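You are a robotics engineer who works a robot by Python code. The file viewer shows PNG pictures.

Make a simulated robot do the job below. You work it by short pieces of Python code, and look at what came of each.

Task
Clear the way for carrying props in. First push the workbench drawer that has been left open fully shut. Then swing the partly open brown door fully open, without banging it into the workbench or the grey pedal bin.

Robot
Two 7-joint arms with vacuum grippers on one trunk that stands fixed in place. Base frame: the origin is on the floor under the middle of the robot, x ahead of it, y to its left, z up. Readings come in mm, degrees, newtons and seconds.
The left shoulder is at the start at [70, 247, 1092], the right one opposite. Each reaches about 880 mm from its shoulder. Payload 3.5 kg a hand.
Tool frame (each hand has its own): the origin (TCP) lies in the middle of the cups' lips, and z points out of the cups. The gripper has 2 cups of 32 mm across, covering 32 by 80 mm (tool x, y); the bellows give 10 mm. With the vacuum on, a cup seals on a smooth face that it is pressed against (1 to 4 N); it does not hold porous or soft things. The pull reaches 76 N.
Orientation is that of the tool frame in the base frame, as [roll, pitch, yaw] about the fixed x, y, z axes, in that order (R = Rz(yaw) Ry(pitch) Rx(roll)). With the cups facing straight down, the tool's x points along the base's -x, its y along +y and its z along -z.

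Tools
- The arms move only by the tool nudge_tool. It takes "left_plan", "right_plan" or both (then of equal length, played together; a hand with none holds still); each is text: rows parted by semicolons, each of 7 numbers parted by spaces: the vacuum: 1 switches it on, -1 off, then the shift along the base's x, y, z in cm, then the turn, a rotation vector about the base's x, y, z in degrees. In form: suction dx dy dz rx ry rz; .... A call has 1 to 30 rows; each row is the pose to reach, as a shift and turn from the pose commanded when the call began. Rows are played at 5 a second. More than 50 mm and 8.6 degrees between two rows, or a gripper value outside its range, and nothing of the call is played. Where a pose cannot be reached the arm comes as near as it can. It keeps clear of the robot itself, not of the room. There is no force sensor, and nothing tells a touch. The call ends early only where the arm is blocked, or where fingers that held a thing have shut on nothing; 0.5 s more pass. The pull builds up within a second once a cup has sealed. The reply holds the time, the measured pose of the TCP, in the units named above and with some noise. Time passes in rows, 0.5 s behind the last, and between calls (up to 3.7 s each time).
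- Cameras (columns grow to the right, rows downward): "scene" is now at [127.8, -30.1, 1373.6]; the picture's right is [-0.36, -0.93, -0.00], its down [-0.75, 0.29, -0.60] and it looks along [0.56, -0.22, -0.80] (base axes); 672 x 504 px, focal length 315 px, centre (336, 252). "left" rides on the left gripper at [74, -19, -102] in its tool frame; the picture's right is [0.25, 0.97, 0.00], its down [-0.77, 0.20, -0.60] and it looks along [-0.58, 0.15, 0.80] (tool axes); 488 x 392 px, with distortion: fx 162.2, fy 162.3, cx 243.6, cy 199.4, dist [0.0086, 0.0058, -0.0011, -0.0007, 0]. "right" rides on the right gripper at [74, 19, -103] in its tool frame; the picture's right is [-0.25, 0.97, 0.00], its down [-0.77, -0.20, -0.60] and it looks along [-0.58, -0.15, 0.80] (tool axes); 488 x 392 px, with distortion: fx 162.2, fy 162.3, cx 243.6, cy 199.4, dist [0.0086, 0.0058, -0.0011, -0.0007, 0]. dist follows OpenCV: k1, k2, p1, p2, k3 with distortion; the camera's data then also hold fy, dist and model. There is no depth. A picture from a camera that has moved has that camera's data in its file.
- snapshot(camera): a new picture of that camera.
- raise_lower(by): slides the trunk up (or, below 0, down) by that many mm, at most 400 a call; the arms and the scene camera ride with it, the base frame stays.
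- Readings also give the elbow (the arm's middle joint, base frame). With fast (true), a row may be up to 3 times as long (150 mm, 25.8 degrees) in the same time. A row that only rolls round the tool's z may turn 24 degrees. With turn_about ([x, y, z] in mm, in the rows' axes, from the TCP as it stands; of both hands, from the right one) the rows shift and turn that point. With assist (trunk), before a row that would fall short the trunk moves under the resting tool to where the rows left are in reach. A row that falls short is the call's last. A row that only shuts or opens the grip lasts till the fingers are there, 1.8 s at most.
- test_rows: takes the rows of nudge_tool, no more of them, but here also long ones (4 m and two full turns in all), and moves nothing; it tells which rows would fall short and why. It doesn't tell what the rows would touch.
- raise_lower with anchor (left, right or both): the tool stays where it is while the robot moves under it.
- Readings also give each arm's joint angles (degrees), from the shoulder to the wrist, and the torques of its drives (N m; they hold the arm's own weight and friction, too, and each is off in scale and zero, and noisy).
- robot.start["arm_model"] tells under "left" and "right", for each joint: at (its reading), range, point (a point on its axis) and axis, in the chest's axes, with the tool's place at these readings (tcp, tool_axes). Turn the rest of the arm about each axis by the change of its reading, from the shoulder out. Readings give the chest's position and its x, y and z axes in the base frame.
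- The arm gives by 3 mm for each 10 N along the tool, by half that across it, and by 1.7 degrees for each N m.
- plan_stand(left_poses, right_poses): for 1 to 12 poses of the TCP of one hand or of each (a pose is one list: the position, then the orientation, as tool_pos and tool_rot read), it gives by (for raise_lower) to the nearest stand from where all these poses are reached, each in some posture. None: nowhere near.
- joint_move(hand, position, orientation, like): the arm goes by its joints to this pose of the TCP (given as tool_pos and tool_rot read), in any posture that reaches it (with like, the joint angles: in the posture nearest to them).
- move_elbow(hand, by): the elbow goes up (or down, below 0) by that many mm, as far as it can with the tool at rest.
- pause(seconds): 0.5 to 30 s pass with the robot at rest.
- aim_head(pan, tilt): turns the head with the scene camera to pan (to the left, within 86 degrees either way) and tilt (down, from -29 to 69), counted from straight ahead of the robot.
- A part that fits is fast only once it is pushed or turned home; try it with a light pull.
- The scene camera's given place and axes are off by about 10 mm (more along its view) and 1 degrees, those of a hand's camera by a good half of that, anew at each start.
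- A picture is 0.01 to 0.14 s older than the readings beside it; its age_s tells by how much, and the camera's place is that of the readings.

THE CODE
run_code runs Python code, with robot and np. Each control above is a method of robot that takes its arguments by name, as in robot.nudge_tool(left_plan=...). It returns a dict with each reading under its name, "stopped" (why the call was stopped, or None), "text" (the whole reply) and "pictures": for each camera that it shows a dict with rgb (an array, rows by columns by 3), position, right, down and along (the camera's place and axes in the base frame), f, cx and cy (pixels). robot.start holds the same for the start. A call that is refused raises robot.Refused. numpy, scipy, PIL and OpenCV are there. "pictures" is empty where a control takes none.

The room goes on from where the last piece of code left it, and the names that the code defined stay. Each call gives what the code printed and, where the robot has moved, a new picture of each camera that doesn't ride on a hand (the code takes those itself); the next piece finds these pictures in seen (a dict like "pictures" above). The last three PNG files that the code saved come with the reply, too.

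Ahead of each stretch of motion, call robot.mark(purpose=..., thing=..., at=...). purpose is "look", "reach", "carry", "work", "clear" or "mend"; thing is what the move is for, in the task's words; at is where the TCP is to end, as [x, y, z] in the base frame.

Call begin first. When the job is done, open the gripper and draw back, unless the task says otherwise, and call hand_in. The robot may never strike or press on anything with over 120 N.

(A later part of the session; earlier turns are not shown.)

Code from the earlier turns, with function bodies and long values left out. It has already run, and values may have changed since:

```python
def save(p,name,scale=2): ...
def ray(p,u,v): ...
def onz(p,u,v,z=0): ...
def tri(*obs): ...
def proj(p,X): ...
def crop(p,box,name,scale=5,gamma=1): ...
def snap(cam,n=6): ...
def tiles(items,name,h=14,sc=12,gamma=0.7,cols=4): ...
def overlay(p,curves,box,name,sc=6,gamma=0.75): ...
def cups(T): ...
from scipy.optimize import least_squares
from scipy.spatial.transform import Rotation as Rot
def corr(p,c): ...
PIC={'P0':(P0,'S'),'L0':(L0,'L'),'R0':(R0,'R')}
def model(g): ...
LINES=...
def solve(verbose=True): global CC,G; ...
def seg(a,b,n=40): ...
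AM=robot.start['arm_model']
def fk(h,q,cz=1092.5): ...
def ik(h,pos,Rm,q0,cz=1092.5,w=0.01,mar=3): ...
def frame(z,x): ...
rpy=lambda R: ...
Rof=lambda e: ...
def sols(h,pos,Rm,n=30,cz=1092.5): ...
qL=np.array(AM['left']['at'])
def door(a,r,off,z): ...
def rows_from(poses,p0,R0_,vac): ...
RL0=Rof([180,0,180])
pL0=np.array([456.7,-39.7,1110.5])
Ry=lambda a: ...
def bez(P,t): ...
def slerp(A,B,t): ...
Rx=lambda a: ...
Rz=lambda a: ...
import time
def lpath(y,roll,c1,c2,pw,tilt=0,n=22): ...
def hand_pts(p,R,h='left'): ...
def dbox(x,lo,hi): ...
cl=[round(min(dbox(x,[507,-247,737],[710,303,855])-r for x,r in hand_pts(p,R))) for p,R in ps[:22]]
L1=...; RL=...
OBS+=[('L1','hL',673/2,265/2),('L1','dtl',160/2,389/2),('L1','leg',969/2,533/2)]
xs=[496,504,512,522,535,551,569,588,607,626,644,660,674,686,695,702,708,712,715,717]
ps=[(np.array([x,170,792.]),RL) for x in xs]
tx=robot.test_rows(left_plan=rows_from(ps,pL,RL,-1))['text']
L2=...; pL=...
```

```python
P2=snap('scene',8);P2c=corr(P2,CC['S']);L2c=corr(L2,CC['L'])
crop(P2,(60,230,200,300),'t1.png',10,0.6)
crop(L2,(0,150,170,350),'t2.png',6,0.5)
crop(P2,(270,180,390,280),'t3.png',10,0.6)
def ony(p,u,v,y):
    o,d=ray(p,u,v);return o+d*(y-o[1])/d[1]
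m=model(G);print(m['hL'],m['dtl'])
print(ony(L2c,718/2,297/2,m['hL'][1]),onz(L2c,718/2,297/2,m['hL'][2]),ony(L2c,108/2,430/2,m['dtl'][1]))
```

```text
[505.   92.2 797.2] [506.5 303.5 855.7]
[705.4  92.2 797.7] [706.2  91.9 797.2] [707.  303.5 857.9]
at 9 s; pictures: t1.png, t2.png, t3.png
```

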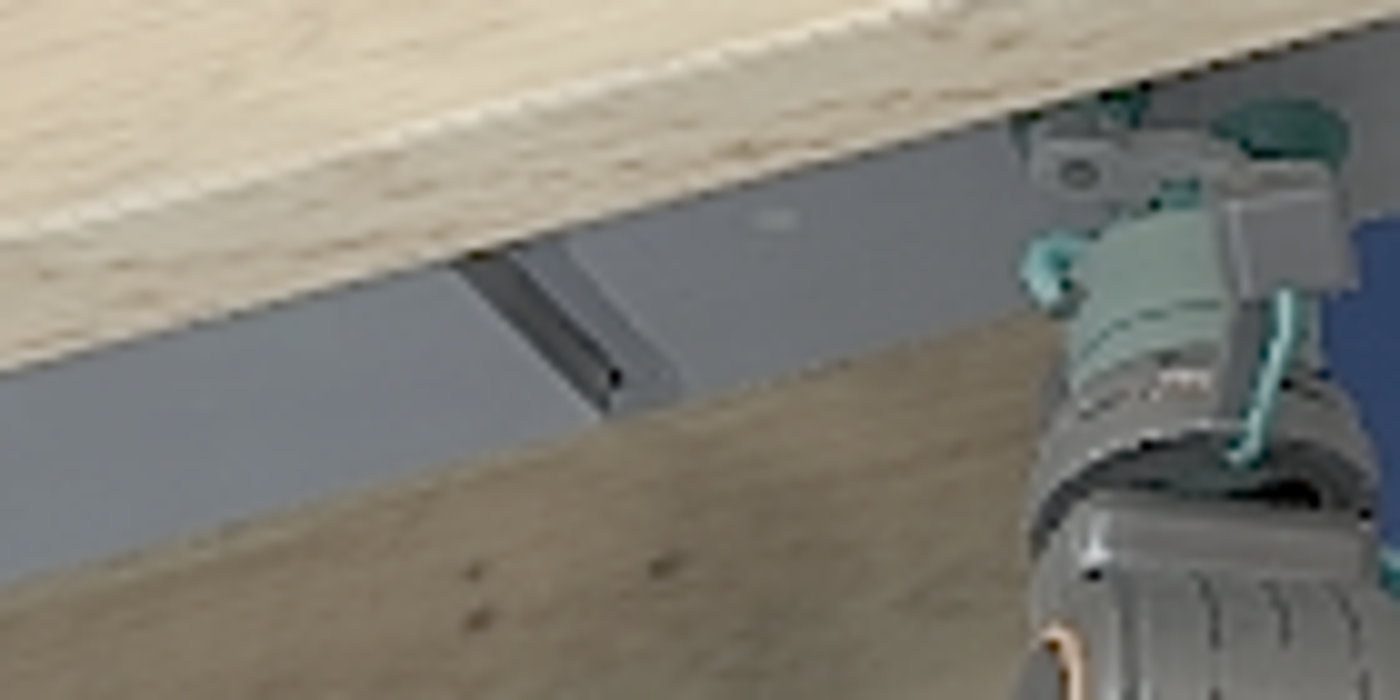

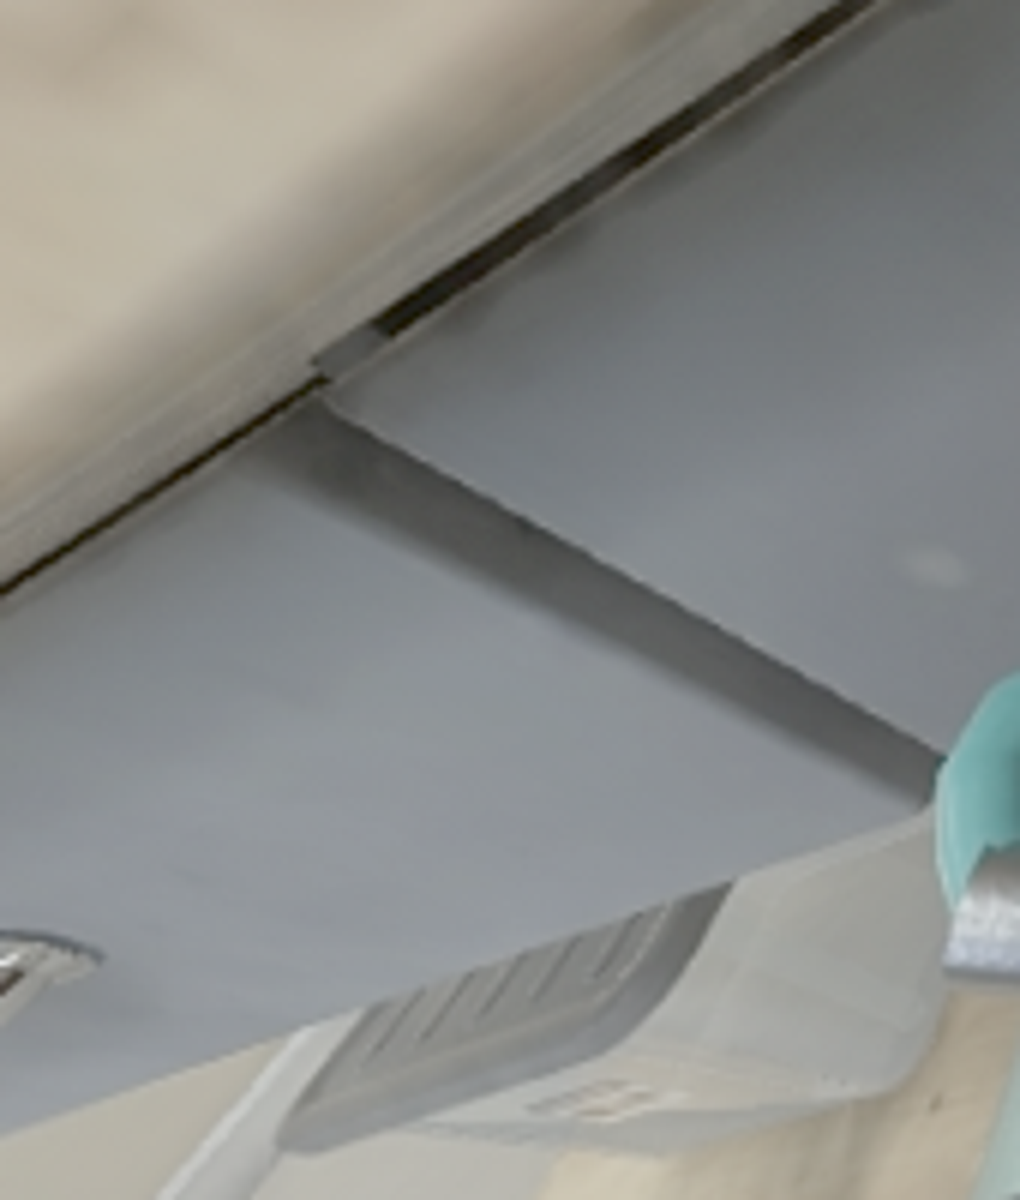

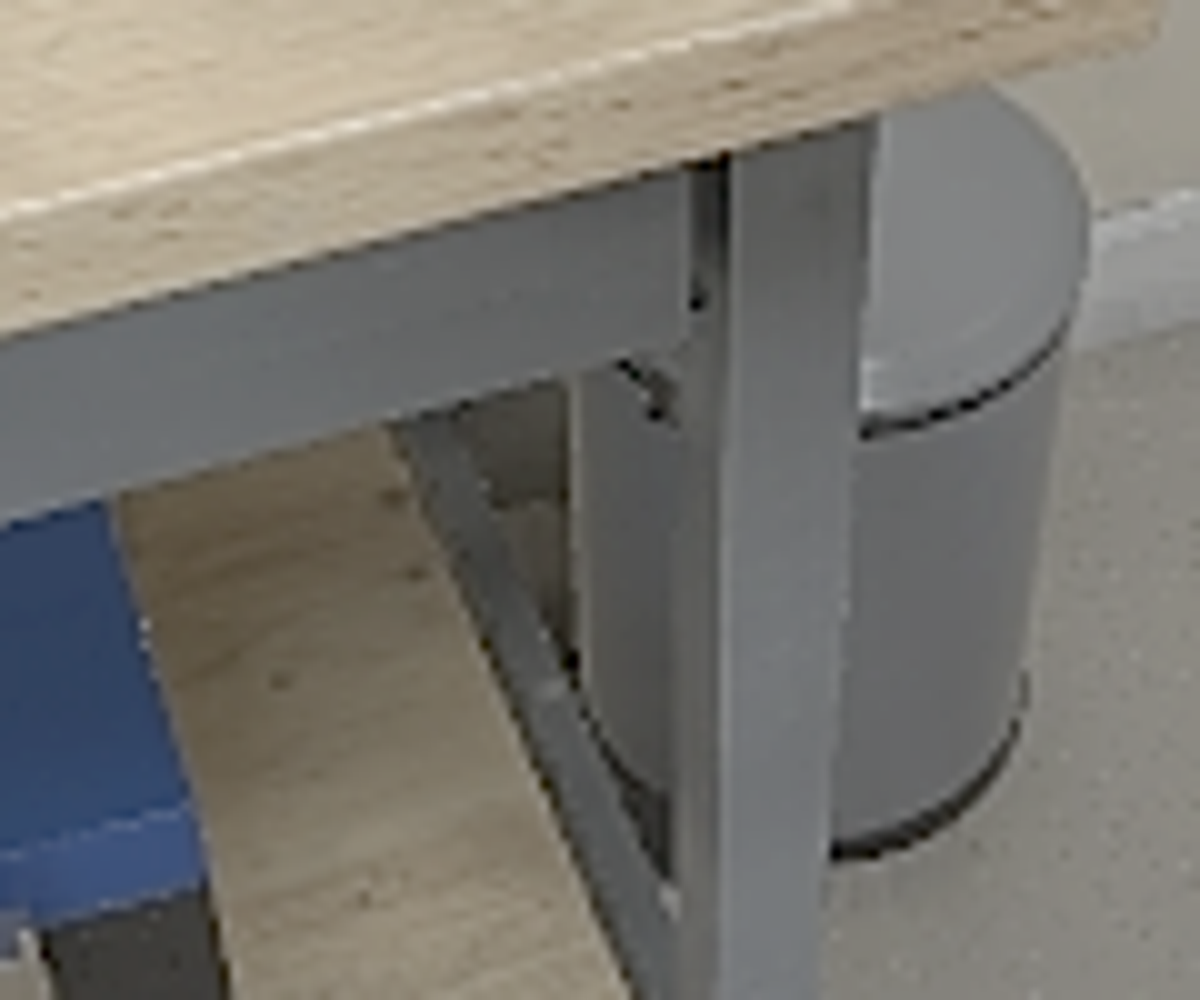

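```python
from scipy.ndimage import map_coordinates
def edge_on(p,Xs,dirv,chan,half=3.0):
    """sub-pixel edge offset (mm along dirv) near each 3D point"""
    out=[]
    for X in Xs:
        a=proj(p,X)[0];b=proj(p,X+dirv)[0];k=np.linalg.norm(b-a)
        ts=np.linspace(-half,half,61);uv=a+np.outer(ts,(b-a)/k)
        v=map_coordinates(chan,[uv[:,1]-.5,uv[:,0]-.5],order=1)
        lo,hi=v[:8].mean(),v[-8:].mean();f=np.clip((v-lo)/(hi-lo+1e-9),0,1)
        out.append((half-f.mean()*2*half)/k)
    return np.array(out)
a=P2['rgb'].astype(float);ch=a.mean(2)
ch=a[...,0]-a[...,2]
for ys in(np.linspace(330,560,16),np.linspace(215,295,10),np.linspace(-165,-125,6)):
    e=edge_on(P2c,[np.array([707-(y-300)*np.radians(G['yaw']),y,G['dz0']]) for y in ys],np.array([1.,0,0]),ch);print(ys[0],ys[-1],707+e.mean(),e)
print(np.array([onz(P2c,270+a/10,180+b/10,0) for a,b in[(580,725),(610,785),(835,861),(880,857),(940,832),(990,785),(1020,730),(1028,695)]]))
print('pedal',[onz(P2c,270+a/10,180+b/10,20) for a,b in[(620,800),(668,875)]])
```

```text
330.0 560.0 707.2294172483934 [ 0.1  0.2  0.5  0.4  0.3  0.4  0.5  0.1  0.4  0.4  0.1 -0.2  0.   0.
  0.3  0.1]
215.0 295.0 708.1458151183267 [8.3 0.7 0.5 0.4 0.4 0.5 0.1 0.  0.2 0.4]
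-165.0 -125.0 707.9894160337894 [0.8 1.3 1.5 0.8 0.5 1. ]
[[1128.3 -341.2   -0. ]
 [1083.9 -343.1    0. ]
 [ 995.  -439.2    0. ]
 [ 989.1 -462.8    0. ]
 [ 993.2 -499.3    0. ]
 [1012.7 -537.2   -0. ]
 [1041.6 -567.8    0. ]
 [1062.4 -581.9    0. ]]
pedal [array([1058.7, -340.2,   20. ]), array([1004.2, -347.6,   20. ])]
at 9 s; pictures: none, as the robot has not moved
```

```python
ps=[(np.array([x,170,792.]),RL) for x in(708,688,655,620,595,585)]
robot.mark(purpose='clear',thing='workbench drawer',at=[585,170,792])
r=robot.nudge_tool(left_plan=rows_from(ps,pL,RL,-1));pL=ps[-1][0];print(r['left_tool_pos'],r['stopped'])
robot.mark(purpose='look',thing='brown door',at=[428,-457,1218])
r=robot.aim_head(pan=-72,tilt=30);print(r['text'])
P3=snap('scene');save(P3,'s3.png')
```

```text
[586.5, 170.3, 791.9] None
time: 12.6
left_tool_pos: [586.9, 170.2, 791.9]
left_tool_rot: [-90.0, -45.1, -90.0]
left_joint angles: [28.8, 32.6, 103.3, 105.1, -67.2, 30.6, -24.0]
left_joint torques: [11.68, 2.96, 5.13, 7.08, -0.83, -0.76, 0.0]
left_elbow: [229.1, 412.5, 814.2]
right_tool_pos: [429.8, -455.6, 1217.3]
right_tool_rot: [-179.9, 0.1, -180.0]
right_joint angles: [161.1, -0.3, -55.0, 84.8, -70.5, -73.5, 16.3]
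right_joint torques: [12.37, -6.31, -2.83, -5.54, -0.11, -0.08, -0.17]
right_elbow: [201.1, -269.9, 1423.9]
trunk travel left (down, up): [-588.0, 252.0]
chest position: [0.0, -0.3, 1090.9]
chest axes: [[1.0, 0.0, -0.0001], [0.0, 1.0, 0.0], [0.0001, 0.0, 1.0]]
head pan, tilt: [-72.1, 29.9]
at 13 s; pictures: scene, s3.png
```

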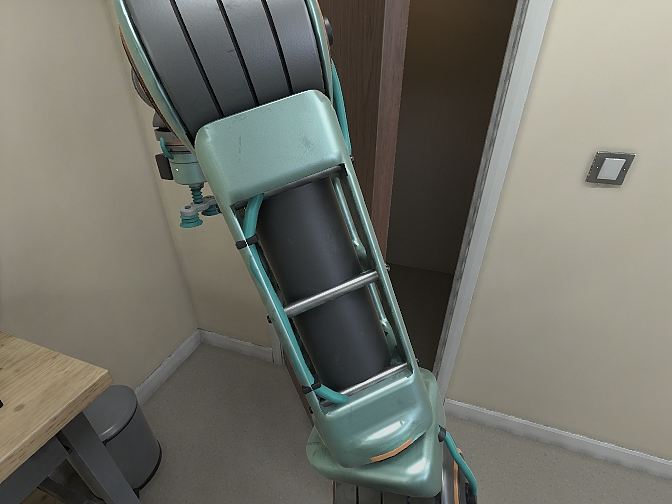

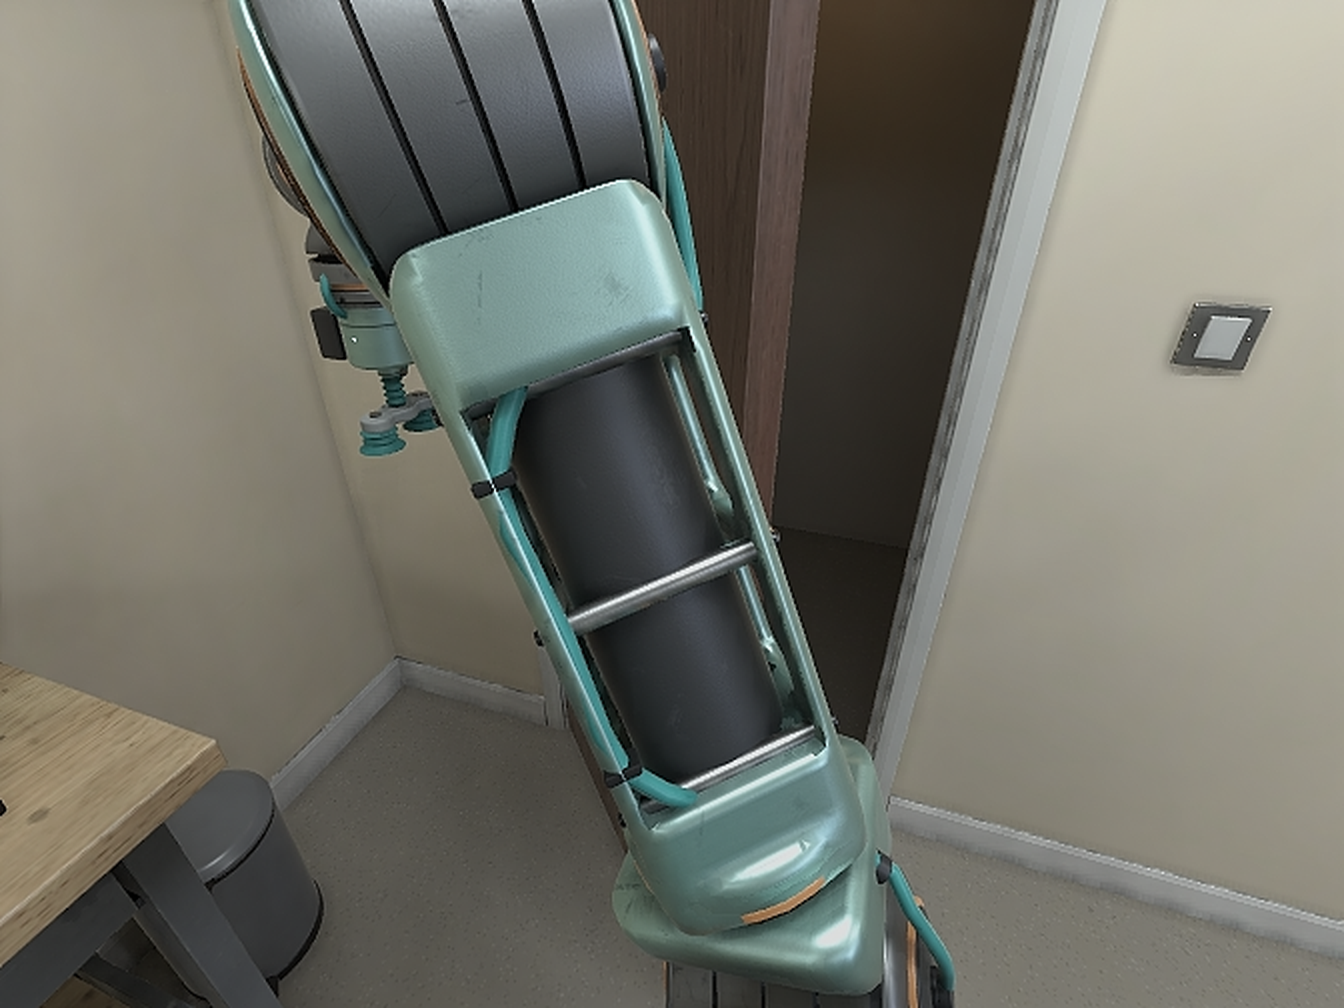

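```python
P3c=corr(P3,CC['S']);m=model(G)
tiles([(k,P3,*proj(P3c,m[k])[0]) for k in('bc','rc','rc2','dh')]+[('cup',P3,*proj(P3c,np.array(r['right_tool_pos'])+[0,24,0])[0])]+[('e',P3,384,15),('e',P3,408.5,15),('e',P3,373,205)],'t1.png')
print('switch',ony(P3c,611,169,-1150),'jamb',ony(P3c,500,100,-1155))
```

```text
switch [ -354.1 -1150.   1192.6] jamb [  -37.1 -1155.   1354.9]
at 13 s; pictures: t1.png
```

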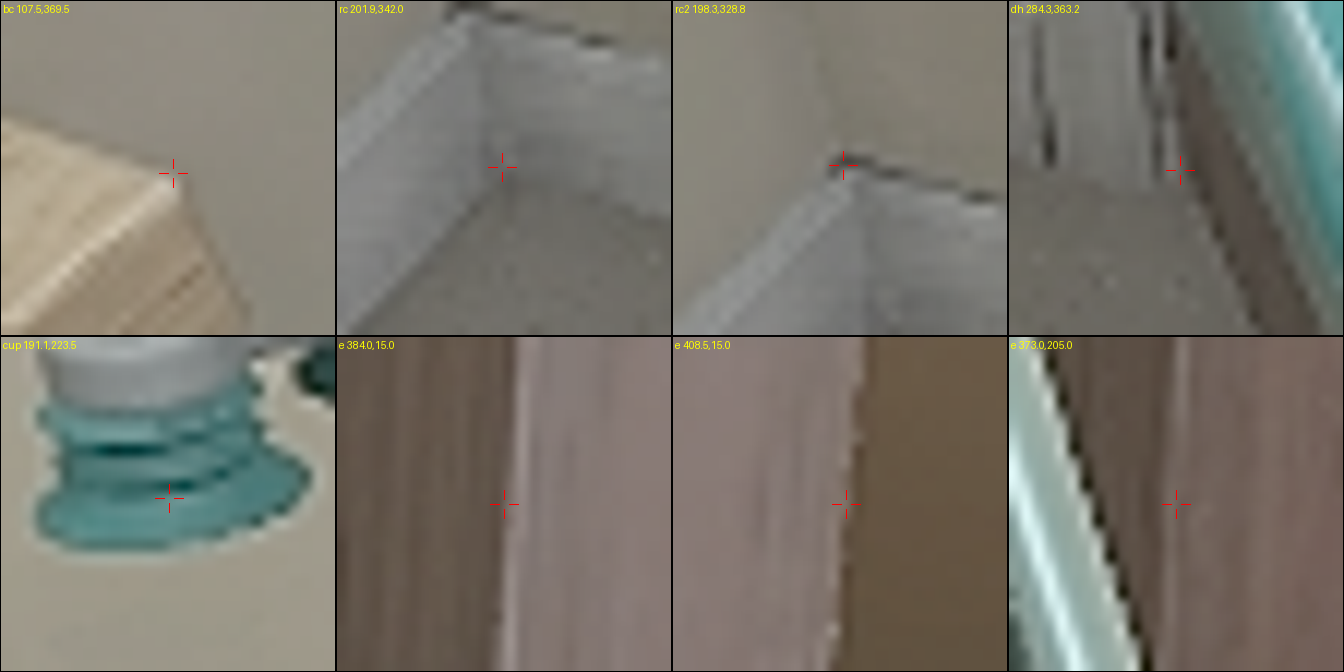

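```python
PIC['P3']=(P3,'S')
OBS+=[('P3','bc',108,370),('P3','rc',202.2,343),('P3','rc2',198.5,329.2),('P3','dh',285.7,364.5)]
LINES+=[('P3','dfree','dfree2',384.8,15),('P3','dfree','dfree2',372.5,205)]
solve()
P3c=corr(P3,CC['S']);H=np.array([G['Hx'],G['Hy'],0]);F=np.array([G['Fx'],G['Fy'],0])
W=np.linalg.norm(F-H);A0=np.degrees(np.arctan2((F-H)[1],-(F-H)[0]));print('W',W,'angle',A0)
_,d,n=door(A0,0,0,0);o,dd=ray(P3c,408.6,15);X=o+dd*((F-o)@d)/(dd@d);print('back corner',X,'thickness',(F-X)@n)
print('gap to bench side',G['by']-G['Hy']-W)
for z in(1130,1220):
  for nm,sg in(('cam hinge side',-1),('cam edge side',1)):
    p,d,n=door(A0,725,-65,z);print(z,nm,p)
    for q in sols('right',p,frame(n,sg*d),25): print('   ',q,fk('right',q)[2][3])
```

```text
{'S': [-1.51, 0.76, -12.28, 0.37, -0.74, -0.64], 'L': [1.51, -0.13, 1.64, -0.0, -0.6, -0.33], 'R': [-1.54, 4.68, 2.57, 0.03, 0.53, -0.13]}
{'yaw': (0.0, 0.1), 'bx': (652.6, 3.1), 'by': (-350.7, 2.2), 'bz': (896.9, 3.0), 'bd': (654.5, 6.3), 'dx': (-145.3, 3.0), 'dy0': (104.0, 2.3), 'dy1': (654.5, 2.3), 'dz0': (737.9, 1.8), 'dz1': (855.8, 0.8), 'hz': (797.1, 0.8), 'hw': (63.9, 0.5), 'legx': (58.9, 3.4), 'legy': (51.4, 3.0), 'Hx': (739.8, 2.5), 'Hy': (-1151.8, 3.0), 'Fx': (187.1, 0.9), 'Fy': (-599.5, 2.2), 'rcx': (1287.7, 3.8), 'rcy': (-1139.0, 3.6), 'rcz': (102.0, 4.0)}
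{'usb': array([ 682.4, -168.8,  752.1]), 'lt': array([ 350.7, -686.5, 1016.7]), 'pen': array([763.8,  76.6, 902.4]), 'pen2': array([886.9,  86.1, 904. ]), 'red': array([1023.9, -171.1, 1049. ])}
[]
[ 0.3  0.1 -0.2  0.1  0.2  0.1  0.2  0.1]
W 781.412397822289 angle 44.97999825598238
back corner [ 159.5 -627.1 1487.1] thickness 39.04572863186224
gap to bench side 19.699813937543468
1130 cam hinge side [ 181.  -685.3 1130. ]
    [ 78.  127.8 104.7  74.3  42.4 -99.6 144.2] [-119.2 -547.4 1140.8]
    [ -63.    58.5  -95.    69.   -63.4 -109.9 -103.4] [ -71.6 -567.3 1017.4]
    [ 106.9  123.8   86.    71.4  -55.1 -103.6 -117.5] [ -95.  -560.6 1040.2]
    [  69.4  126.1  106.9   71.1   56.2 -104.2  126.9] [-101.5 -552.7 1166.7]
    [  57.4  125.   107.3   68.5   64.8 -112.   111. ] [ -77.3 -556.2 1197.7]
    [  91.7  129.5   93.3   78.   -13.2  -96.7 -162.3] [-133.2 -542.  1088.2]
    [  95.8  127.9   89.9   76.3  -30.9  -97.9 -145.3] [-124.2 -547.4 1073. ]
1130 cam edge side [ 181.  -685.3 1130. ]
    [ -59.9   59.   -95.2   68.5  -64.8 -112.    80. ] [ -64.7 -568.8 1011.2]
    [ 99.1 126.5  88.2  74.6 -41.  -99.4  45.3] [-115.4 -552.  1062. ]
    [ 84.2 129.3 101.1  77.1  24.2 -97.3 -17.1] [-131.2 -542.3 1119.2]
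    [  66.1  125.7  107.2   70.2   59.4 -106.2  -58.1] [ -94.8 -554.  1175.7]
    [ 78.1 127.8 104.6  74.4  42.2 -99.6 -35.6] [-119.4 -547.3 1140.4]
1220 cam hinge side [ 181.  -685.3 1220. ]
    [ 77.7 127.5 117.9  72.3  30.3 -98.8 169. ] [-118.1 -546.8 1148.4]
    [  66.2  127.   122.    67.6   52.  -104.3  144. ] [-100.9 -547.7 1186.1]
    [ 112.7  114.3  102.1   64.6  -61.9 -112.   -91.2] [ -42.7 -584.6 1052.6]
    [  96.3  121.4  104.3   69.9  -43.2 -101.2 -118.8] [ -90.5 -567.1 1082.5]
    [  84.1  127.5  112.9   74.4    7.6  -97.3 -169. ] [-122.6 -547.4 1124.6]
    [  87.8  126.5  109.3   74.3  -10.2  -97.4 -152.4] [-118.8 -551.  1110.2]
    [  54.9  127.5  121.9   64.5   61.9 -112.   127.5] [ -81.2 -546.2 1219.1]
1220 cam edge side [ 181.  -685.3 1220. ]
    [ 78.9 127.5 117.1  72.8  26.9 -98.4  -7.6] [-119.5 -546.7 1144.1]
    [ 112.7  114.3  102.1   64.6  -61.9 -112.    88.8] [ -42.7 -584.6 1052.6]
    [  61.9  127.1  122.3   66.3   56.7 -107.   -42.9] [ -93.6 -547.4 1199. ]
    [ 83.9 127.5 113.2  74.3   8.8 -97.3   9.9] [-122.6 -547.3 1125.5]
    [ 90.6 125.  106.9  73.2 -23.9 -98.2  40.8] [-111.  -556.1 1099.7]
at 13 s; pictures: none, as the robot has not moved
```

```python
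def track(h,q,poses,cz=1092,sub=4,kn=0,qn=None):
    q=np.array(q,float);rg=np.array(AM[h]['range']);out=[];p0,R0_,_,_=fk(h,q,cz)
    for p1,R1 in poses:
        for s_ in np.arange(1,sub+1)/sub:
            pt=p0+(p1-p0)*s_;Rt=slerp(R0_,R1,s_)
            for it in range(3):
                p,R,P,A=fk(h,q,cz);J=np.vstack([np.cross(A,p-P).T,200*A.T]);e=np.r_[pt-p,200*Rot.from_matrix(Rt@R.T).as_rotvec()]
                fr=np.ones(7,bool)
                for k in range(3):
                    Jf=J*fr;Ji=Jf.T@np.linalg.inv(Jf@Jf.T+25*np.eye(6));dq=np.degrees(Ji@e)
                    if kn and it==0: dq+=(np.eye(7)-Ji@Jf)@(kn*(qn-q)*fr)
                    bad=((q+dq<rg[:,0]+.5)|(q+dq>rg[:,1]-.5))&fr
                    if not bad.any():break
                    fr&=~bad
                q=np.clip(q+dq,rg[:,0]+.5,rg[:,1]-.5)
        p0,R0_=p1,R1;out.append(q.copy())
    return np.array(out)
psA=lpath(170,-135,[600,180,1110],[430,185,885],1)[:22]
psB=[(np.array([x,170,792.]),RL) for x in xs];psC=[(np.array([x,170,792.]),RL) for x in(708,688,655,620,595,585)]
qa=[21.7,34.7,94.9,119.2,-83.5,24.0,-38.7];qb=[39.4,25.8,109.0,81.2,-47.0,29.1,-4.9];qc=[28.8,32.6,103.3,105.1,-67.2,30.6,-24.0]
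mid=np.mean(AM['left']['range'],1)
print(qa,qb,qc)
for kn,qn in((0,None),(0.003,mid),(0.003,qL)):
    print(kn,track('left',qL,psA,kn=kn,qn=qn)[-1],track('left',qa,psB,kn=kn,qn=qn)[-1],track('left',qb,psC,kn=kn,qn=qn)[-1])
```

```text
[21.7, 34.7, 94.9, 119.2, -83.5, 24.0, -38.7] [39.4, 25.8, 109.0, 81.2, -47.0, 29.1, -4.9] [28.8, 32.6, 103.3, 105.1, -67.2, 30.6, -24.0]
0 [ 21.5  34.7  95.2 119.2 -83.3  24.  -39. ] [ 42.1  26.4 104.3  80.3 -48.7  30.8  -2.1] [ 28.3  32.5 103.6 105.3 -67.3  30.4 -24.5]
0.003 [ 21.6  34.7  95.  119.2 -83.4  24.  -39. ] [ 46.5  27.5  96.4  79.8 -51.3  34.1   2.5] [ 30.5  32.9 100.4 105.  -69.3  31.4 -23.6]
0.003 [ 21.7  34.7  95.  119.2 -83.4  24.  -39. ] [ 44.2  27.  100.6  80.  -50.   32.4   0.1] [ 29.4  32.7 102.  105.2 -68.3  30.9 -24.1]
at 13 s; pictures: none, as the robot has not moved
```

```python
def fkb(h,Q,cz=1091.5):
    m=AM[h];N=len(Q);R=np.tile(np.eye(3),(N,1,1));t=np.zeros((N,3));pts=[]
    for i in range(7):
        a=np.array(m['axis'][i]);a=a/np.linalg.norm(a);p=np.array(m['point'][i]);d=np.radians(Q[:,i]-m['at'][i])[:,None,None]
        pts.append(R@p+t+[0,0,cz]);K=np.array([[0,-a[2],a[1]],[a[2],0,-a[0]],[-a[1],a[0],0]]);Ri=np.eye(3)+np.sin(d)*K+(1-np.cos(d))*(K@K)
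        t=t+np.einsum('nij,nj->ni',R,p-Ri@p);R=R@Ri
    return R@np.array(m['tcp'])+t+[0,0,cz],R@np.array(m['tool_axes']).T,np.stack(pts,1)
HL=np.array([[0,24,-14],[0,-24,-14],[0,0,-45],[0,0,-85],[0,0,-125],[0,0,-160],[0,0,-190],[84,21,-116]],float);HR=[21,21,20,50,50,55,60,32]
def spheres(Q,cz=1091.5):
    p,R,P=fkb('right',Q,cz);S=[p+R@a for a in HL];rad=list(HR)
    for s_ in(0.5,.75,1):S.append(P[:,1]*(1-s_)+P[:,3]*s_);rad.append(72)
    for s_ in(.25,.5,.75,1):S.append(P[:,3]*(1-s_)+P[:,4]*s_);rad.append(60)
    return np.stack(S,1),np.array(rad,float),p,R,P
def sbox(X,lo,hi):
    q=np.maximum(np.array(lo)-X,X-np.array(hi));return np.linalg.norm(np.maximum(q,0),axis=-1)+np.minimum(q.max(-1),0)
def clear(S,rad,a):
    _,d,n=door(a,0,0,0);X=np.stack([(S-H)@d,(S-H)@n,S[...,2]],-1)
    return sbox(X,[0,-40,0],[W,0,2100])-rad,sbox(X,[590,-112,1000],[745,72,1032])-rad,sbox(S,[652,-351,0],[1310,1200,897])-rad
qR=np.array([161.1,-0.3,-55.0,84.8,-70.5,-73.5,16.3])
def plan(z,rr,roll,N=22,init=None):
    pe,d,n=door(A0,rr,-40-35,z);Re=frame(n,d)@Rz(roll)
    qe,e=ik('right',pe,Re,np.array([85,128,105,75,0,-97,10.]))
    qm=np.array([120,110,40,125,-20,-70,20.])
    Q0=np.array([bez([qR,qm,qm,qe],s_) for s_ in np.linspace(0,1,N+1)[1:]]) if init is None else init
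    rg=np.array(AM['right']['range'])
    def f(x):
        Q=np.vstack([qR,x.reshape(-1,7)]);Qm=np.empty((2*N,7));Qm[0::2]=(Q[:-1]+Q[1:])/2;Qm[1::2]=Q[1:]
        S,rad,p,R,P=spheres(Qm);c1,c2,c3=clear(S,rad,A0)
        mg=np.full(c1.shape,55.);mg[:,:3]=np.minimum(55,26+np.arange(2*N)[::-1]*5)[:,None]
        head=np.linalg.norm(S-[70,0,1370],axis=-1)-rad-120;body=sbox(S,[-120,-180,300],[150,180,1200])-rad;sh=np.linalg.norm(S[:,:8]-[70,-247,1092],axis=-1)-rad[:8]-100
        ua=np.linalg.norm(S[:,:8]-S[:,8:9],axis=-1)-rad[:8]-70
        pen=lambda c,m_:np.maximum(m_-c,0).ravel()
        lim=np.maximum(np.maximum(rg[:,0]+6-Q,Q-rg[:,1]+6),0).ravel()
        pp=np.vstack([[429.3,-455.8,1217.6],p[1::2]])
        return np.r_[np.diff(Q,axis=0).ravel(),2*np.diff(Q,2,axis=0).ravel(),0.12*np.diff(pp,axis=0).ravel(),pen(c1,mg),pen(c2,50),pen(c3,50),pen(head,30),pen(body,10),pen(sh,30),pen(ua,30),5*lim,3*(p[-1]-pe),600*Rot.from_matrix(R[-1]@Re.T).as_rotvec()]
    s=least_squares(f,Q0.ravel(),max_nfev=60)
    return s.x.reshape(-1,7),s.cost,pe,Re
t0=time.time();Q,c,pe,Re=plan(1180,730,0);print(c,time.time()-t0)
def report(Q,a=None):
    S,rad,p,R,P=spheres(Q)
    for i in range(len(Q)):
        c1,c2,c3=clear(S[i],rad,A0 if a is None else a[i])
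        print(i+1,Q[i].round(),p[i].round(),R[i,:,2],'elb',P[i,3].round(),'cl',round(c1[:3].min()),round(c1[3:].min()),round(c2.min()),round(c3.min()))
report(Q)
```

```text
7935.460403633035 6.778014659881592
1 [162.  -5. -67.  96. -73. -75.  18.] [ 349. -464. 1208.] [-0.1  0.  -1. ] elb [ 190. -242. 1429.] cl 169 101 202 428
2 [163.  -9. -80. 107. -76. -76.  20.] [ 273. -458. 1201.] [-0.1  0.1 -1. ] elb [ 178. -219. 1433.] cl 120 71 183 473
3 [164. -11. -92. 117. -77. -78.  21.] [ 209. -443. 1191.] [-0.1  0.2 -1. ] elb [ 167. -208. 1435.] cl 115 62 193 513
4 [ 164.   -9. -104.  124.  -78.  -80.   23.] [ 156. -430. 1171.] [ 0.   0.3 -0.9] elb [ 160. -223. 1438.] cl 138 53 211 543
5 [ 164.    1. -115.  129.  -78.  -82.   24.] [ 113. -424. 1140.] [ 0.1  0.5 -0.9] elb [ 155. -279. 1438.] cl 153 69 214 566
6 [ 164.   14. -125.  132.  -77.  -85.   26.] [  75. -416. 1104.] [ 0.3  0.7 -0.7] elb [ 146. -361. 1423.] cl 176 99 208 581
7 [ 165.   32. -131.  133.  -77.  -88.   28.] [  43. -400. 1064.] [ 0.4  0.8 -0.5] elb [ 125. -456. 1377.] cl 200 84 193 577
8 [ 167.   54. -134.  133.  -76.  -90.   29.] [  21. -373. 1019.] [ 0.5  0.9 -0.1] elb [  92. -547. 1286.] cl 232 32 198 571
9 [ 166.   78. -129.  132.  -74.  -93.   31.] [   9. -330.  976.] [0.5 0.8 0.3] elb [  63. -601. 1144.] cl 276 28 95 558
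10 [ 162.   96. -118.  130.  -73.  -95.   32.] [   7. -291.  948.] [0.4 0.7 0.6] elb [  36. -599. 1034.] cl 313 55 72 554
11 [ 156.  108. -102.  127.  -71.  -98.   34.] [  14. -261.  925.] [0.4 0.5 0.8] elb [   8. -578.  968.] cl 336 87 110 558
12 [ 149.  116.  -83.  123.  -69. -100.   36.] [  29. -244.  903.] [0.2 0.5 0.9] elb [ -22. -555.  933.] cl 345 122 154 568
13 [ 141.  122.  -63.  120.  -67. -102.   37.] [  50. -241.  880.] [0.2 0.5 0.9] elb [ -52. -536.  918.] cl 338 158 192 563
14 [ 133.  127.  -42.  115.  -65. -104.   39.] [  74. -258.  857.] [0.1 0.6 0.8] elb [ -82. -520.  917.] cl 313 192 224 537
15 [ 125.  131.  -21.  111.  -62. -106.   40.] [  95. -296.  840.] [0.1 0.7 0.7] elb [-112. -508.  927.] cl 269 149 251 517
16 [ 118.  135.   -1.  106.  -59. -107.   42.] [ 108. -355.  834.] [0.2 0.8 0.6] elb [-140. -498.  945.] cl 207 89 265 515
17 [ 111.  139.   19.  101.  -56. -108.   43.] [ 109. -428.  846.] [0.3 0.9 0.4] elb [-163. -491.  970.] cl 142 55 206 526
18 [ 105.  141.   39.   96.  -53. -109.   45.] [ 101. -505.  882.] [0.4 0.9 0.2] elb [-180. -486.  998.] cl 90 57 135 555
19 [ 101.  142.   57.   90.  -50. -109.   46.] [  93. -575.  942.] [0.6 0.8 0. ] elb [-187. -487. 1025.] cl 55 64 71 592
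20 [  98.  141.   74.   85.  -46. -108.   48.] [  88. -628. 1018.] [ 0.7  0.8 -0.1] elb [-187. -493. 1045.] cl 54 92 52 632
21 [  97.  136.   88.   79.  -41. -105.   49.] [ 111. -666. 1102.] [ 0.7  0.7 -0.1] elb [-164. -516. 1060.] cl 52 96 45 646
22 [  97.  126.   98.   73.  -36. -101.   49.] [ 170. -688. 1180.] [ 0.7  0.7 -0. ] elb [-112. -555. 1073.] cl 28 70 103 628
at 13 s; pictures: none, as the robot has not moved
```

```python
def cpose(a,rr,z,phi,psi,gap=0):
    """cups on the door's back face; phi tilt off the normal, psi: 0 tilt downward, 90 tilt toward hinge"""
    p,d,n=door(a,rr,-40-gap,z);u=np.cos(np.radians(psi))*np.array([0,0,-1.])-np.sin(np.radians(psi))*d
    f=np.radians(phi);zt=np.cos(f)*n+np.sin(f)*u;xt=np.cos(f)*u-np.sin(f)*n
    return p-16*u+16*xt,frame(zt,xt)
def best(pos,Rm,a,cz,seeds,lim2=85):
    rg=np.array(AM['right']['range']);lo,hi=rg[:,0]+3,rg[:,1]-3;hi[1]=lim2;out=[]
    for q0 in seeds:
        def f(q):
            S,rad,p,R,P=spheres(q[None],cz);c1,c2,c3=clear(S[0],rad,a)
            return np.r_[p[0]-pos,200*Rot.from_matrix(R[0]@Rm.T).as_rotvec(),0.03*np.maximum(70-c1[8:],0),0.002*(q-qR)]
        s=least_squares(f,np.clip(q0,lo+.1,hi-.1),bounds=(lo,hi),max_nfev=40)
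        if np.linalg.norm(s.fun[:6])<1:
            S,rad,p,R,P=spheres(s.x[None],cz);c1,c2,c3=clear(S[0],rad,a);out.append((s.cost,s.x.round(),round(c1[3:8].min()),round(c1[8:].min()),round(c2.min())))
    return min(out,key=lambda o:o[0])[1:] if out else None
seeds=[qR,np.array([160,30,-100,100,-50,-70,20.]),np.array([160,60,-60,110,-50,-30,0.])]
for dz in(50,-100,-200):
  for phi in(35,50):
    for psi in(20,50,80):
        print(dz,phi,psi,best(*cpose(A0,735,1140,phi,psi,15),A0,1140-dz,seeds))
print('front pull')
for z in(850,1130,1250):
  for a in(45,55,62,68):
    p,d,n=door(a,720,0,z);o=[best(p,frame(-n,xx),a,1091.5,[qR,np.array([120,0,-100,90,0,-90,0.]),np.array([100,-10,-140,70,0,-90,0.]),np.array([100,50,90,70,0,90,0.])]) for xx in(d,[0,0,1],-d)];print(z,a,o)
```

```text
50 35 20 None
50 35 50 None
50 35 80 None
50 50 20 None
50 50 50 None
50 50 80 None
-100 35 20 None
-100 35 50 None
-100 35 80 None
-100 50 20 None
-100 50 50 None
-100 50 80 None
-200 35 20 None
-200 35 50 None
-200 35 80 None
-200 50 20 (array([ 167.,   58., -105.,   93.,  -81.,  -31., -109.]), 31, 15, 96)
-200 50 50 None
-200 50 80 None
front pull
850 45 [(array([ 70., -13., -70., 107.,  -3., -37.,  33.]), 35, 192, 101), (array([ 62., -15., -82., 106., -19., -36., -51.]), 35, 192, 47), (array([  32.,   -6., -126.,  101.,  -73.,  -23., -122.]), 35, 201, 101)]
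850 55 [(array([ 75., -18., -73.,  93., -17., -66.,  40.]), 35, 161, 101), (array([ 66., -18., -90.,  90., -47., -63., -33.]), 35, 165, 47), (array([  57.,  -14., -108.,   84.,  -74.,  -55., -108.]), 35, 174, 101)]
850 62 [(array([ 82., -13., -66.,  74., -26., -89.,  53.]), 35, 130, 91), (array([ 82.,  -6., -67.,  66., -61., -92.,  -4.]), 35, 118, 47), (array([  87.,    5.,  -49.,   59.,  -80., -109.,  -64.]), 35, 83, 27)]
850 68 [(array([  83.,   -4.,  -55.,   52.,  -14., -111.,   50.]), 35, 73, 53), (array([  84.,   -4.,  -54.,   51.,  -18., -111.,  -37.]), 35, 70, 47), (array([  84.,   -3.,  -53.,   51.,  -18., -111., -126.]), 35, 69, 48)]
1130 45 [(array([ 93., -16., -94., 121.,   0., -30.,  -6.]), 35, 197, 49), (array([  78.,  -12., -113.,  120.,  -24.,  -29.,  -89.]), 35, 198, 49), (array([129.,  -2., -48., 119.,  59., -24., 160.]), 35, 201, 49)]
1130 55 [(array([  78.,  -20., -117.,  105.,  -33.,  -61.,   10.]), 35, 168, 49), (array([  75.,  -18., -123.,  105.,  -42.,  -60.,  -77.]), 35, 169, 49), (array([112., -18., -59., 104.,  53., -58., 151.]), 35, 171, 49)]
1130 62 [(array([  88.,  -19., -109.,   86.,  -49.,  -84.,   31.]), 35, 137, 49), (array([  89.,  -14., -114.,   78.,  -81.,  -83.,  -32.]), 35, 136, 49), (array([  89.,  -14., -114.,   78.,  -81.,  -83., -122.]), 35, 136, 49)]
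1130 68 [(array([ 104.,  -13.,  -81.,   66.,  -40., -112.,   42.]), 35, 85, 49), (array([ 104.,  -13.,  -81.,   66.,  -40., -112.,  -48.]), 35, 85, 49), (array([ 104.,  -13.,  -81.,   66.,  -40., -112., -138.]), 35, 85, 49)]
1250 45 [(array([  98.,  -13., -110.,  115.,   -6.,  -33.,  -20.]), 35, 195, 168), (array([  87.,   -7., -126.,  114.,  -27.,  -32., -103.]), 35, 196, 168), (array([137.,  -8., -59., 112.,  59., -26., 140.]), 35, 200, 168)]
1250 55 [(array([  88.,  -17., -125.,  100.,  -27.,  -63.,   -8.]), 35, 165, 168), (array([  81.,   -8., -141.,   97.,  -55.,  -59.,  -84.]), 35, 170, 168), (array([113., -20., -78.,  98.,  48., -60., 135.]), 35, 169, 168)]
1250 62 [(array([  99.,  -12., -121.,   72.,  -77.,  -88.,   43.]), 35, 131, 168), (array([ 100.,  -11., -119.,   71.,  -81.,  -90.,  -42.]), 35, 128, 168), (array([ 100.,  -11., -119.,   71.,  -81.,  -90., -132.]), 35, 128, 168)]
1250 68 [(array([ 104.,  -13., -100.,   60.,  -33., -111.,   15.]), 35, 89, 168), (array([ 105.,  -13.,  -99.,   60.,  -35., -112.,  -72.]), 35, 88, 168), (array([  89.,   -9., -118.,   62.,   22., -108.,  132.]), 35, 85, 113)]
at 13 s; pictures: none, as the robot has not moved
```

```python
seeds=[np.array([160,30,-60,120,-70,0,-60.]),np.array([160,60,-30,120,-60,-10,-90.]),np.array([120,-10,-100,120,-70,60,0.]),np.array([30,50,-120,120,60,0,0.])]
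for a in(62,66,70):
  for z in(850,950,1120,1230):
    for phi in(0,25):
        print(a,z,phi,best(*cpose(a,730,z,phi,30,15),a,1091.5,seeds))
```

```text
62 850 0 (array([ -57.,   45., -134.,  107.,   18.,  -43., -159.]), 50, 202, 103)
62 850 25 (array([ 149.,   63.,  -68.,  119.,  -80.,   -4., -129.]), 49, 136, 71)
62 950 0 (array([ -43.,   38., -113.,  115.,   47.,  -36., -154.]), 50, 208, 7)
62 950 25 (array([ 161.,   48.,  -81.,  126.,  -81.,   -9., -121.]), 49, 127, -18)
62 1120 0 (array([ -22.,   51.,  -94.,  118.,   71.,  -30., -132.]), 50, 212, 27)
62 1120 25 (array([ -40.,   62.,  -77.,  124.,   81.,  -19., -119.]), 49, 197, 62)
62 1230 0 (array([ -26.,   66.,  -84.,  113.,   70.,  -30., -119.]), 50, 212, 97)
62 1230 25 None
66 850 0 (array([ 149.,   81.,  -49.,  106.,  -79.,  -17., -128.]), 50, 219, 103)
66 850 25 (array([ 141.,   60.,  -56.,  123.,  -78.,    8., -130.]), 49, 160, 71)
66 950 0 (array([ -28.,   35., -117.,  119.,   54.,  -22., -154.]), 50, 217, 7)
66 950 25 (array([ 156.,   44.,  -70.,  131.,  -78.,    3., -121.]), 49, 147, -18)
66 1120 0 (array([ -10.,   51., -104.,  123.,   71.,  -17., -128.]), 50, 219, 27)
66 1120 25 (array([ -28.,   67.,  -91.,  129.,   81.,   -8., -110.]), 49, 203, 62)
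66 1230 0 (array([  -3.,   67., -104.,  118.,   73.,  -17., -116.]), 50, 219, 97)
66 1230 25 None
70 850 0 (array([ 140.,   83.,  -32.,  109.,  -69.,   -9., -133.]), 50, 222, 103)
70 850 25 (array([ 134.,   56.,  -43.,  125.,  -76.,   20., -128.]), 49, 174, 71)
70 950 0 (array([ 154.,   64.,  -52.,  119.,  -81.,   -3., -126.]), 50, 222, 7)
70 950 25 (array([ 149.,   40.,  -59.,  133.,  -76.,   16., -117.]), 49, 158, -18)
70 1120 0 (array([   2.,   50., -117.,  126.,   72.,   -4., -126.]), 50, 222, 27)
70 1120 25 (array([167.,  14., -70., 131., -72.,   3., -87.]), 49, 201, 62)
70 1230 0 (array([  10.,   68., -121.,  121.,   71.,   -6., -113.]), 50, 222, 97)
70 1230 25 (array([167.,   1., -78., 120., -80.,  -5., -65.]), 49, 200, 156)
at 13 s; pictures: none, as the robot has not moved
```

```python
def plan2(pe,Re,qs,qm,qe,a,N=24,nf=50,startgap=False):
    Q0=np.array([bez([qs,qm,qm,qe],s_) for s_ in np.linspace(0,1,N+1)[1:]])
    rg=np.array(AM['right']['range']);ps_=fkb('right',qs[None])[0]
    def f(x):
        Q=np.vstack([qs,x.reshape(-1,7)]);Qm=np.empty((2*N,7));Qm[0::2]=(Q[:-1]+Q[1:])/2;Qm[1::2]=Q[1:]
        S,rad,p,R,P=spheres(Qm);c1,c2,c3=clear(S,rad,a)
        mg=np.full(c1.shape,55.);mg[:,:3]=np.minimum(55,22+np.arange(2*N)[::-1]*5)[:,None]
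        if startgap: mg[:,:3]=np.minimum(mg[:,:3],(22+np.arange(2*N)*5)[:,None])
        head=np.linalg.norm(S-[70,0,1370],axis=-1)-rad-120;body=sbox(S,[-120,-170,300],[140,170,1200])-rad;sh=np.linalg.norm(S[:,:8]-[70,-247,1092],axis=-1)-rad[:8]-100
        ua=np.linalg.norm(S[:,:8]-S[:,8:9],axis=-1)-rad[:8]-70
        pen=lambda c,m_:np.maximum(m_-c,0).ravel()
        lim=np.maximum(np.maximum(rg[:,0]+6-Q,Q-rg[:,1]+6),0).ravel()
        pp=np.vstack([ps_,p[1::2]])
        return np.r_[np.diff(Q,axis=0).ravel(),2*np.diff(Q,2,axis=0).ravel(),0.2*np.diff(pp,axis=0).ravel(),40*np.diff(R[1::2],axis=0).ravel(),2*pen(c1,mg),2*pen(c2,45),pen(c3,50),pen(head,30),pen(body,5),pen(sh,30),pen(ua,30),5*lim,3*(p[-1]-pe),600*Rot.from_matrix(R[-1]@Re.T).as_rotvec()]
    s=least_squares(f,Q0.ravel(),max_nfev=nf)
    return s.x.reshape(-1,7),s.cost
for z in(800,870):
  for rr in(735,):
    p,d,n=door(A0,rr,-70,z)
    for q in sols('right',p,frame(n,d),20): print(z,q,fk('right',q)[2][3])
pe,d,n=door(A0,735,-70,850);Re=frame(n,d)
qe,e=ik('right',pe,Re,np.array([-55,50,-110,60,0,-104,0.]));print(qe,e)
for qm in([60,10,-100,130,-30,-70,10],[50,20,-90,120,0,-20,0]):
    Q,c=plan2(pe,Re,qR,np.array(qm,float),qe,A0);print(c);report(Q)
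```

```text
800 [ 117.2  120.6   30.7   55.1   -2.3 -103.2  -35.4] [ -67.7 -562.   992. ]
800 [ 114.2  113.8   27.8   51.8   28.6 -106.4  -67.7] [ -38.1 -579.3 1014. ]
800 [ 117.1  108.5   18.3   47.5   42.3 -112.   -84.7] [  -9.6 -588.3 1018.8]
870 [ -53.6   51.6 -137.5   57.8  -51.9 -110.7   27.4] [ -81.6 -539.7  952.3]
870 [ -63.    53.2 -137.3   61.6  -39.3 -104.4   10.3] [ -95.1 -545.4  982.8]
870 [ 116.7  126.7   42.7   61.7  -38.7 -104.2    9.7] [ -95.6 -545.6  983.9]
870 [  99.2  121.3   51.9   65.5   16.7 -100.5  -46.9] [ -89.6 -564.5 1047.3]
870 [  88.5  109.2   48.8   57.2   53.4 -112.   -90.9] [ -25.8 -591.6 1074.7]
[ -63.    54.2 -140.6   60.2  -32.7 -103.8    0.9] 0.004489314680060767
3811.614971160964
1 [149.  -4. -61.  83. -71. -78.  17.] [ 426. -474. 1178.] [-0.3 -0.1 -1. ] elb [ 265. -247. 1392.] cl 223 194 216 357
2 [139.  -7. -67.  82. -71. -80.  17.] [ 425. -487. 1147.] [-0.5 -0.2 -0.9] elb [ 314. -231. 1353.] cl 216 233 192 333
3 [129.  -9. -72.  81. -71. -82.  18.] [ 424. -498. 1119.] [-0.6 -0.3 -0.7] elb [ 355. -220. 1308.] cl 211 244 171 306
4 [119. -10. -77.  79. -72. -83.  18.] [ 421. -508. 1091.] [-0.7 -0.4 -0.6] elb [ 386. -212. 1257.] cl 205 245 152 269
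5 [109. -11. -82.  78. -72. -84.  19.] [ 416. -517. 1063.] [-0.8 -0.4 -0.4] elb [ 409. -207. 1201.] cl 199 243 135 212
6 [ 98. -12. -87.  77. -72. -85.  20.] [ 410. -526. 1036.] [-0.9 -0.4 -0.2] elb [ 422. -205. 1142.] cl 192 238 122 157
7 [ 88. -12. -92.  76. -72. -86.  20.] [ 402. -533. 1009.] [-0.9 -0.4 -0. ] elb [ 426. -205. 1082.] cl 185 229 113 112
8 [ 78. -11. -97.  76. -72. -87.  21.] [ 392. -540.  983.] [-0.9 -0.4  0.2] elb [ 419. -207. 1021.] cl 176 217 104 89
9 [  68.  -10. -102.   75.  -71.  -88.   22.] [ 380. -545.  958.] [-0.8 -0.4  0.4] elb [ 402. -211.  961.] cl 166 201 99 79
10 [  57.   -9. -107.   74.  -71.  -89.   23.] [ 366. -549.  934.] [-0.7 -0.4  0.5] elb [ 375. -217.  906.] cl 149 181 101 86
11 [  47.   -8. -112.   74.  -71.  -90.   23.] [ 351. -551.  910.] [-0.6 -0.4  0.7] elb [ 339. -225.  856.] cl 132 159 109 116
12 [  37.   -7. -116.   73.  -70.  -92.   24.] [ 335. -552.  888.] [-0.4 -0.3  0.8] elb [ 295. -234.  813.] cl 115 135 122 155
13 [  27.   -5. -120.   73.  -70.  -93.   24.] [ 317. -549.  865.] [-0.3 -0.3  0.9] elb [ 244. -242.  778.] cl 100 111 139 201
14 [  17.   -4. -125.   73.  -69.  -95.   24.] [ 298. -540.  840.] [-0.1 -0.2  1. ] elb [ 189. -246.  753.] cl 88 89 159 252
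15 [   7.   -4. -128.   74.  -69.  -97.   24.] [ 276. -524.  812.] [ 0.1 -0.2  1. ] elb [ 131. -247.  738.] cl 81 67 185 308
16 [  -3.   -4. -132.   74.  -68.  -99.   24.] [ 249. -507.  783.] [ 0.3 -0.1  0.9] elb [  74. -246.  733.] cl 79 55 216 370
17 [ -12.   -3. -134.   74.  -66. -102.   24.] [ 214. -498.  761.] [ 0.5 -0.   0.9] elb [  18. -253.  737.] cl 80 56 243 426
18 [ -20.    1. -136.   73.  -64. -104.   24.] [ 178. -505.  750.] [0.6 0.  0.8] elb [ -32. -275.  749.] cl 75 58 257 467
19 [ -28.    7. -137.   72.  -62. -105.   23.] [ 145. -526.  750.] [0.7 0.2 0.7] elb [ -75. -310.  770.] cl 61 64 255 509
20 [ -35.   14. -137.   69.  -59. -107.   23.] [ 117. -554.  757.] [0.8 0.3 0.6] elb [-109. -351.  799.] cl 59 70 244 549
21 [ -42.   21. -138.   66.  -57. -108.   22.] [  99. -587.  770.] [0.8 0.4 0.4] elb [-131. -396.  835.] cl 52 81 223 583
22 [ -47.   30. -138.   63.  -54. -109.   22.] [ 100. -623.  791.] [0.8 0.5 0.3] elb [-134. -445.  873.] cl 44 85 188 602
23 [ -51.   41. -140.   59.  -51. -109.   21.] [ 126. -657.  819.] [0.8 0.6 0.1] elb [-115. -496.  912.] cl 34 78 144 598
24 [ -54.   52. -141.   56.  -48. -109.   20.] [ 170. -681.  850.] [0.7 0.7 0. ] elb [ -80. -540.  951.] cl 23 65 105 577
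4003.3545222679827
1 [151.  -3. -58.  87. -67. -79.  17.] [ 415. -463. 1159.] [-0.3 -0.1 -1. ] elb [ 260. -252. 1396.] cl 222 190 201 347
2 [141.  -6. -60.  90. -65. -83.  18.] [ 401. -466. 1115.] [-0.5 -0.1 -0.8] elb [ 306. -238. 1362.] cl 212 221 168 321
3 [132.  -7. -62.  91. -63. -86.  18.] [ 386. -467. 1074.] [-0.7 -0.1 -0.7] elb [ 344. -228. 1322.] cl 203 232 142 283
4 [123.  -9. -63.  93. -60. -88.  18.] [ 368. -468. 1035.] [-0.8 -0.1 -0.6] elb [ 377. -220. 1276.] cl 192 227 121 230
5 [114.  -9. -64.  94. -58. -90.  19.] [ 348. -468.  998.] [-0.9 -0.1 -0.4] elb [ 402. -215. 1224.] cl 179 218 107 176
6 [104. -10. -65.  95. -56. -92.  20.] [ 323. -469.  963.] [-1.  -0.1 -0.2] elb [ 419. -212. 1167.] cl 164 203 94 141
7 [ 95. -10. -65.  96. -54. -93.  20.] [ 296. -469.  930.] [-1.  -0.1  0. ] elb [ 426. -211. 1107.] cl 146 183 93 139
8 [ 85. -10. -65.  96. -52. -95.  21.] [ 265. -470.  899.] [-1.  -0.1  0.2] elb [ 424. -211. 1045.] cl 125 159 105 154
9 [ 74. -10. -65.  96. -51. -96.  23.] [ 231. -472.  873.] [-0.9 -0.1  0.4] elb [ 410. -212.  983.] cl 105 129 126 173
10 [ 64. -10. -65.  95. -50. -98.  24.] [ 195. -475.  850.] [-0.8 -0.1  0.6] elb [ 386. -215.  924.] cl 90 100 153 196
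11 [  54.   -9.  -65.   93.  -49. -100.   25.] [ 156. -480.  831.] [-0.7 -0.1  0.7] elb [ 351. -219.  870.] cl 82 77 183 229
12 [  43.   -8.  -66.   91.  -48. -102.   26.] [ 118. -487.  819.] [-0.5 -0.1  0.9] elb [ 306. -224.  823.] cl 86 66 209 274
13 [  33.   -7.  -68.   89.  -47. -103.   27.] [  82. -500.  814.] [-0.4 -0.   0.9] elb [ 255. -233.  785.] cl 97 55 227 325
14 [  23.   -5.  -72.   86.  -47. -105.   27.] [  61. -522.  819.] [-0.2 -0.   1. ] elb [ 203. -247.  759.] cl 98 60 226 377
15 [  14.   -2.  -78.   83.  -46. -106.   26.] [  53. -548.  827.] [-0. -0.  1.] elb [ 153. -264.  743.] cl 88 54 215 427
16 [   6.    1.  -85.   79.  -45. -108.   26.] [  52. -574.  836.] [0.1 0.  1. ] elb [ 102. -285.  737.] cl 77 59 201 478
17 [  -3.    5.  -92.   76.  -45. -108.   25.] [  54. -598.  845.] [0.3 0.1 1. ] elb [  52. -310.  739.] cl 68 65 186 520
18 [ -12.   10.  -99.   72.  -45. -109.   24.] [  60. -621.  853.] [0.4 0.1 0.9] elb [   4. -338.  751.] cl 62 80 173 544
19 [ -20.   15. -106.   69.  -45. -109.   23.] [  69. -642.  860.] [0.6 0.2 0.8] elb [ -38. -370.  773.] cl 59 91 157 565
20 [ -28.   21. -112.   66.  -45. -109.   22.] [  82. -659.  865.] [0.7 0.3 0.7] elb [ -72. -403.  802.] cl 57 96 135 583
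21 [ -36.   28. -120.   63.  -46. -109.   21.] [ 102. -672.  867.] [0.8 0.4 0.5] elb [ -93. -439.  837.] cl 53 94 115 595
22 [ -42.   36. -127.   61.  -46. -109.   20.] [ 126. -680.  865.] [0.8 0.5 0.4] elb [-101. -475.  874.] cl 45 87 101 601
23 [ -48.   44. -134.   58.  -47. -109.   20.] [ 150. -682.  860.] [0.8 0.6 0.2] elb [ -96. -510.  914.] cl 34 78 99 590
24 [ -54.   52. -141.   56.  -48. -109.   20.] [ 170. -682.  850.] [0.7 0.7 0. ] elb [ -80. -541.  952.] cl 23 65 105 577
at 13 s; pictures: none, as the robot has not moved
```

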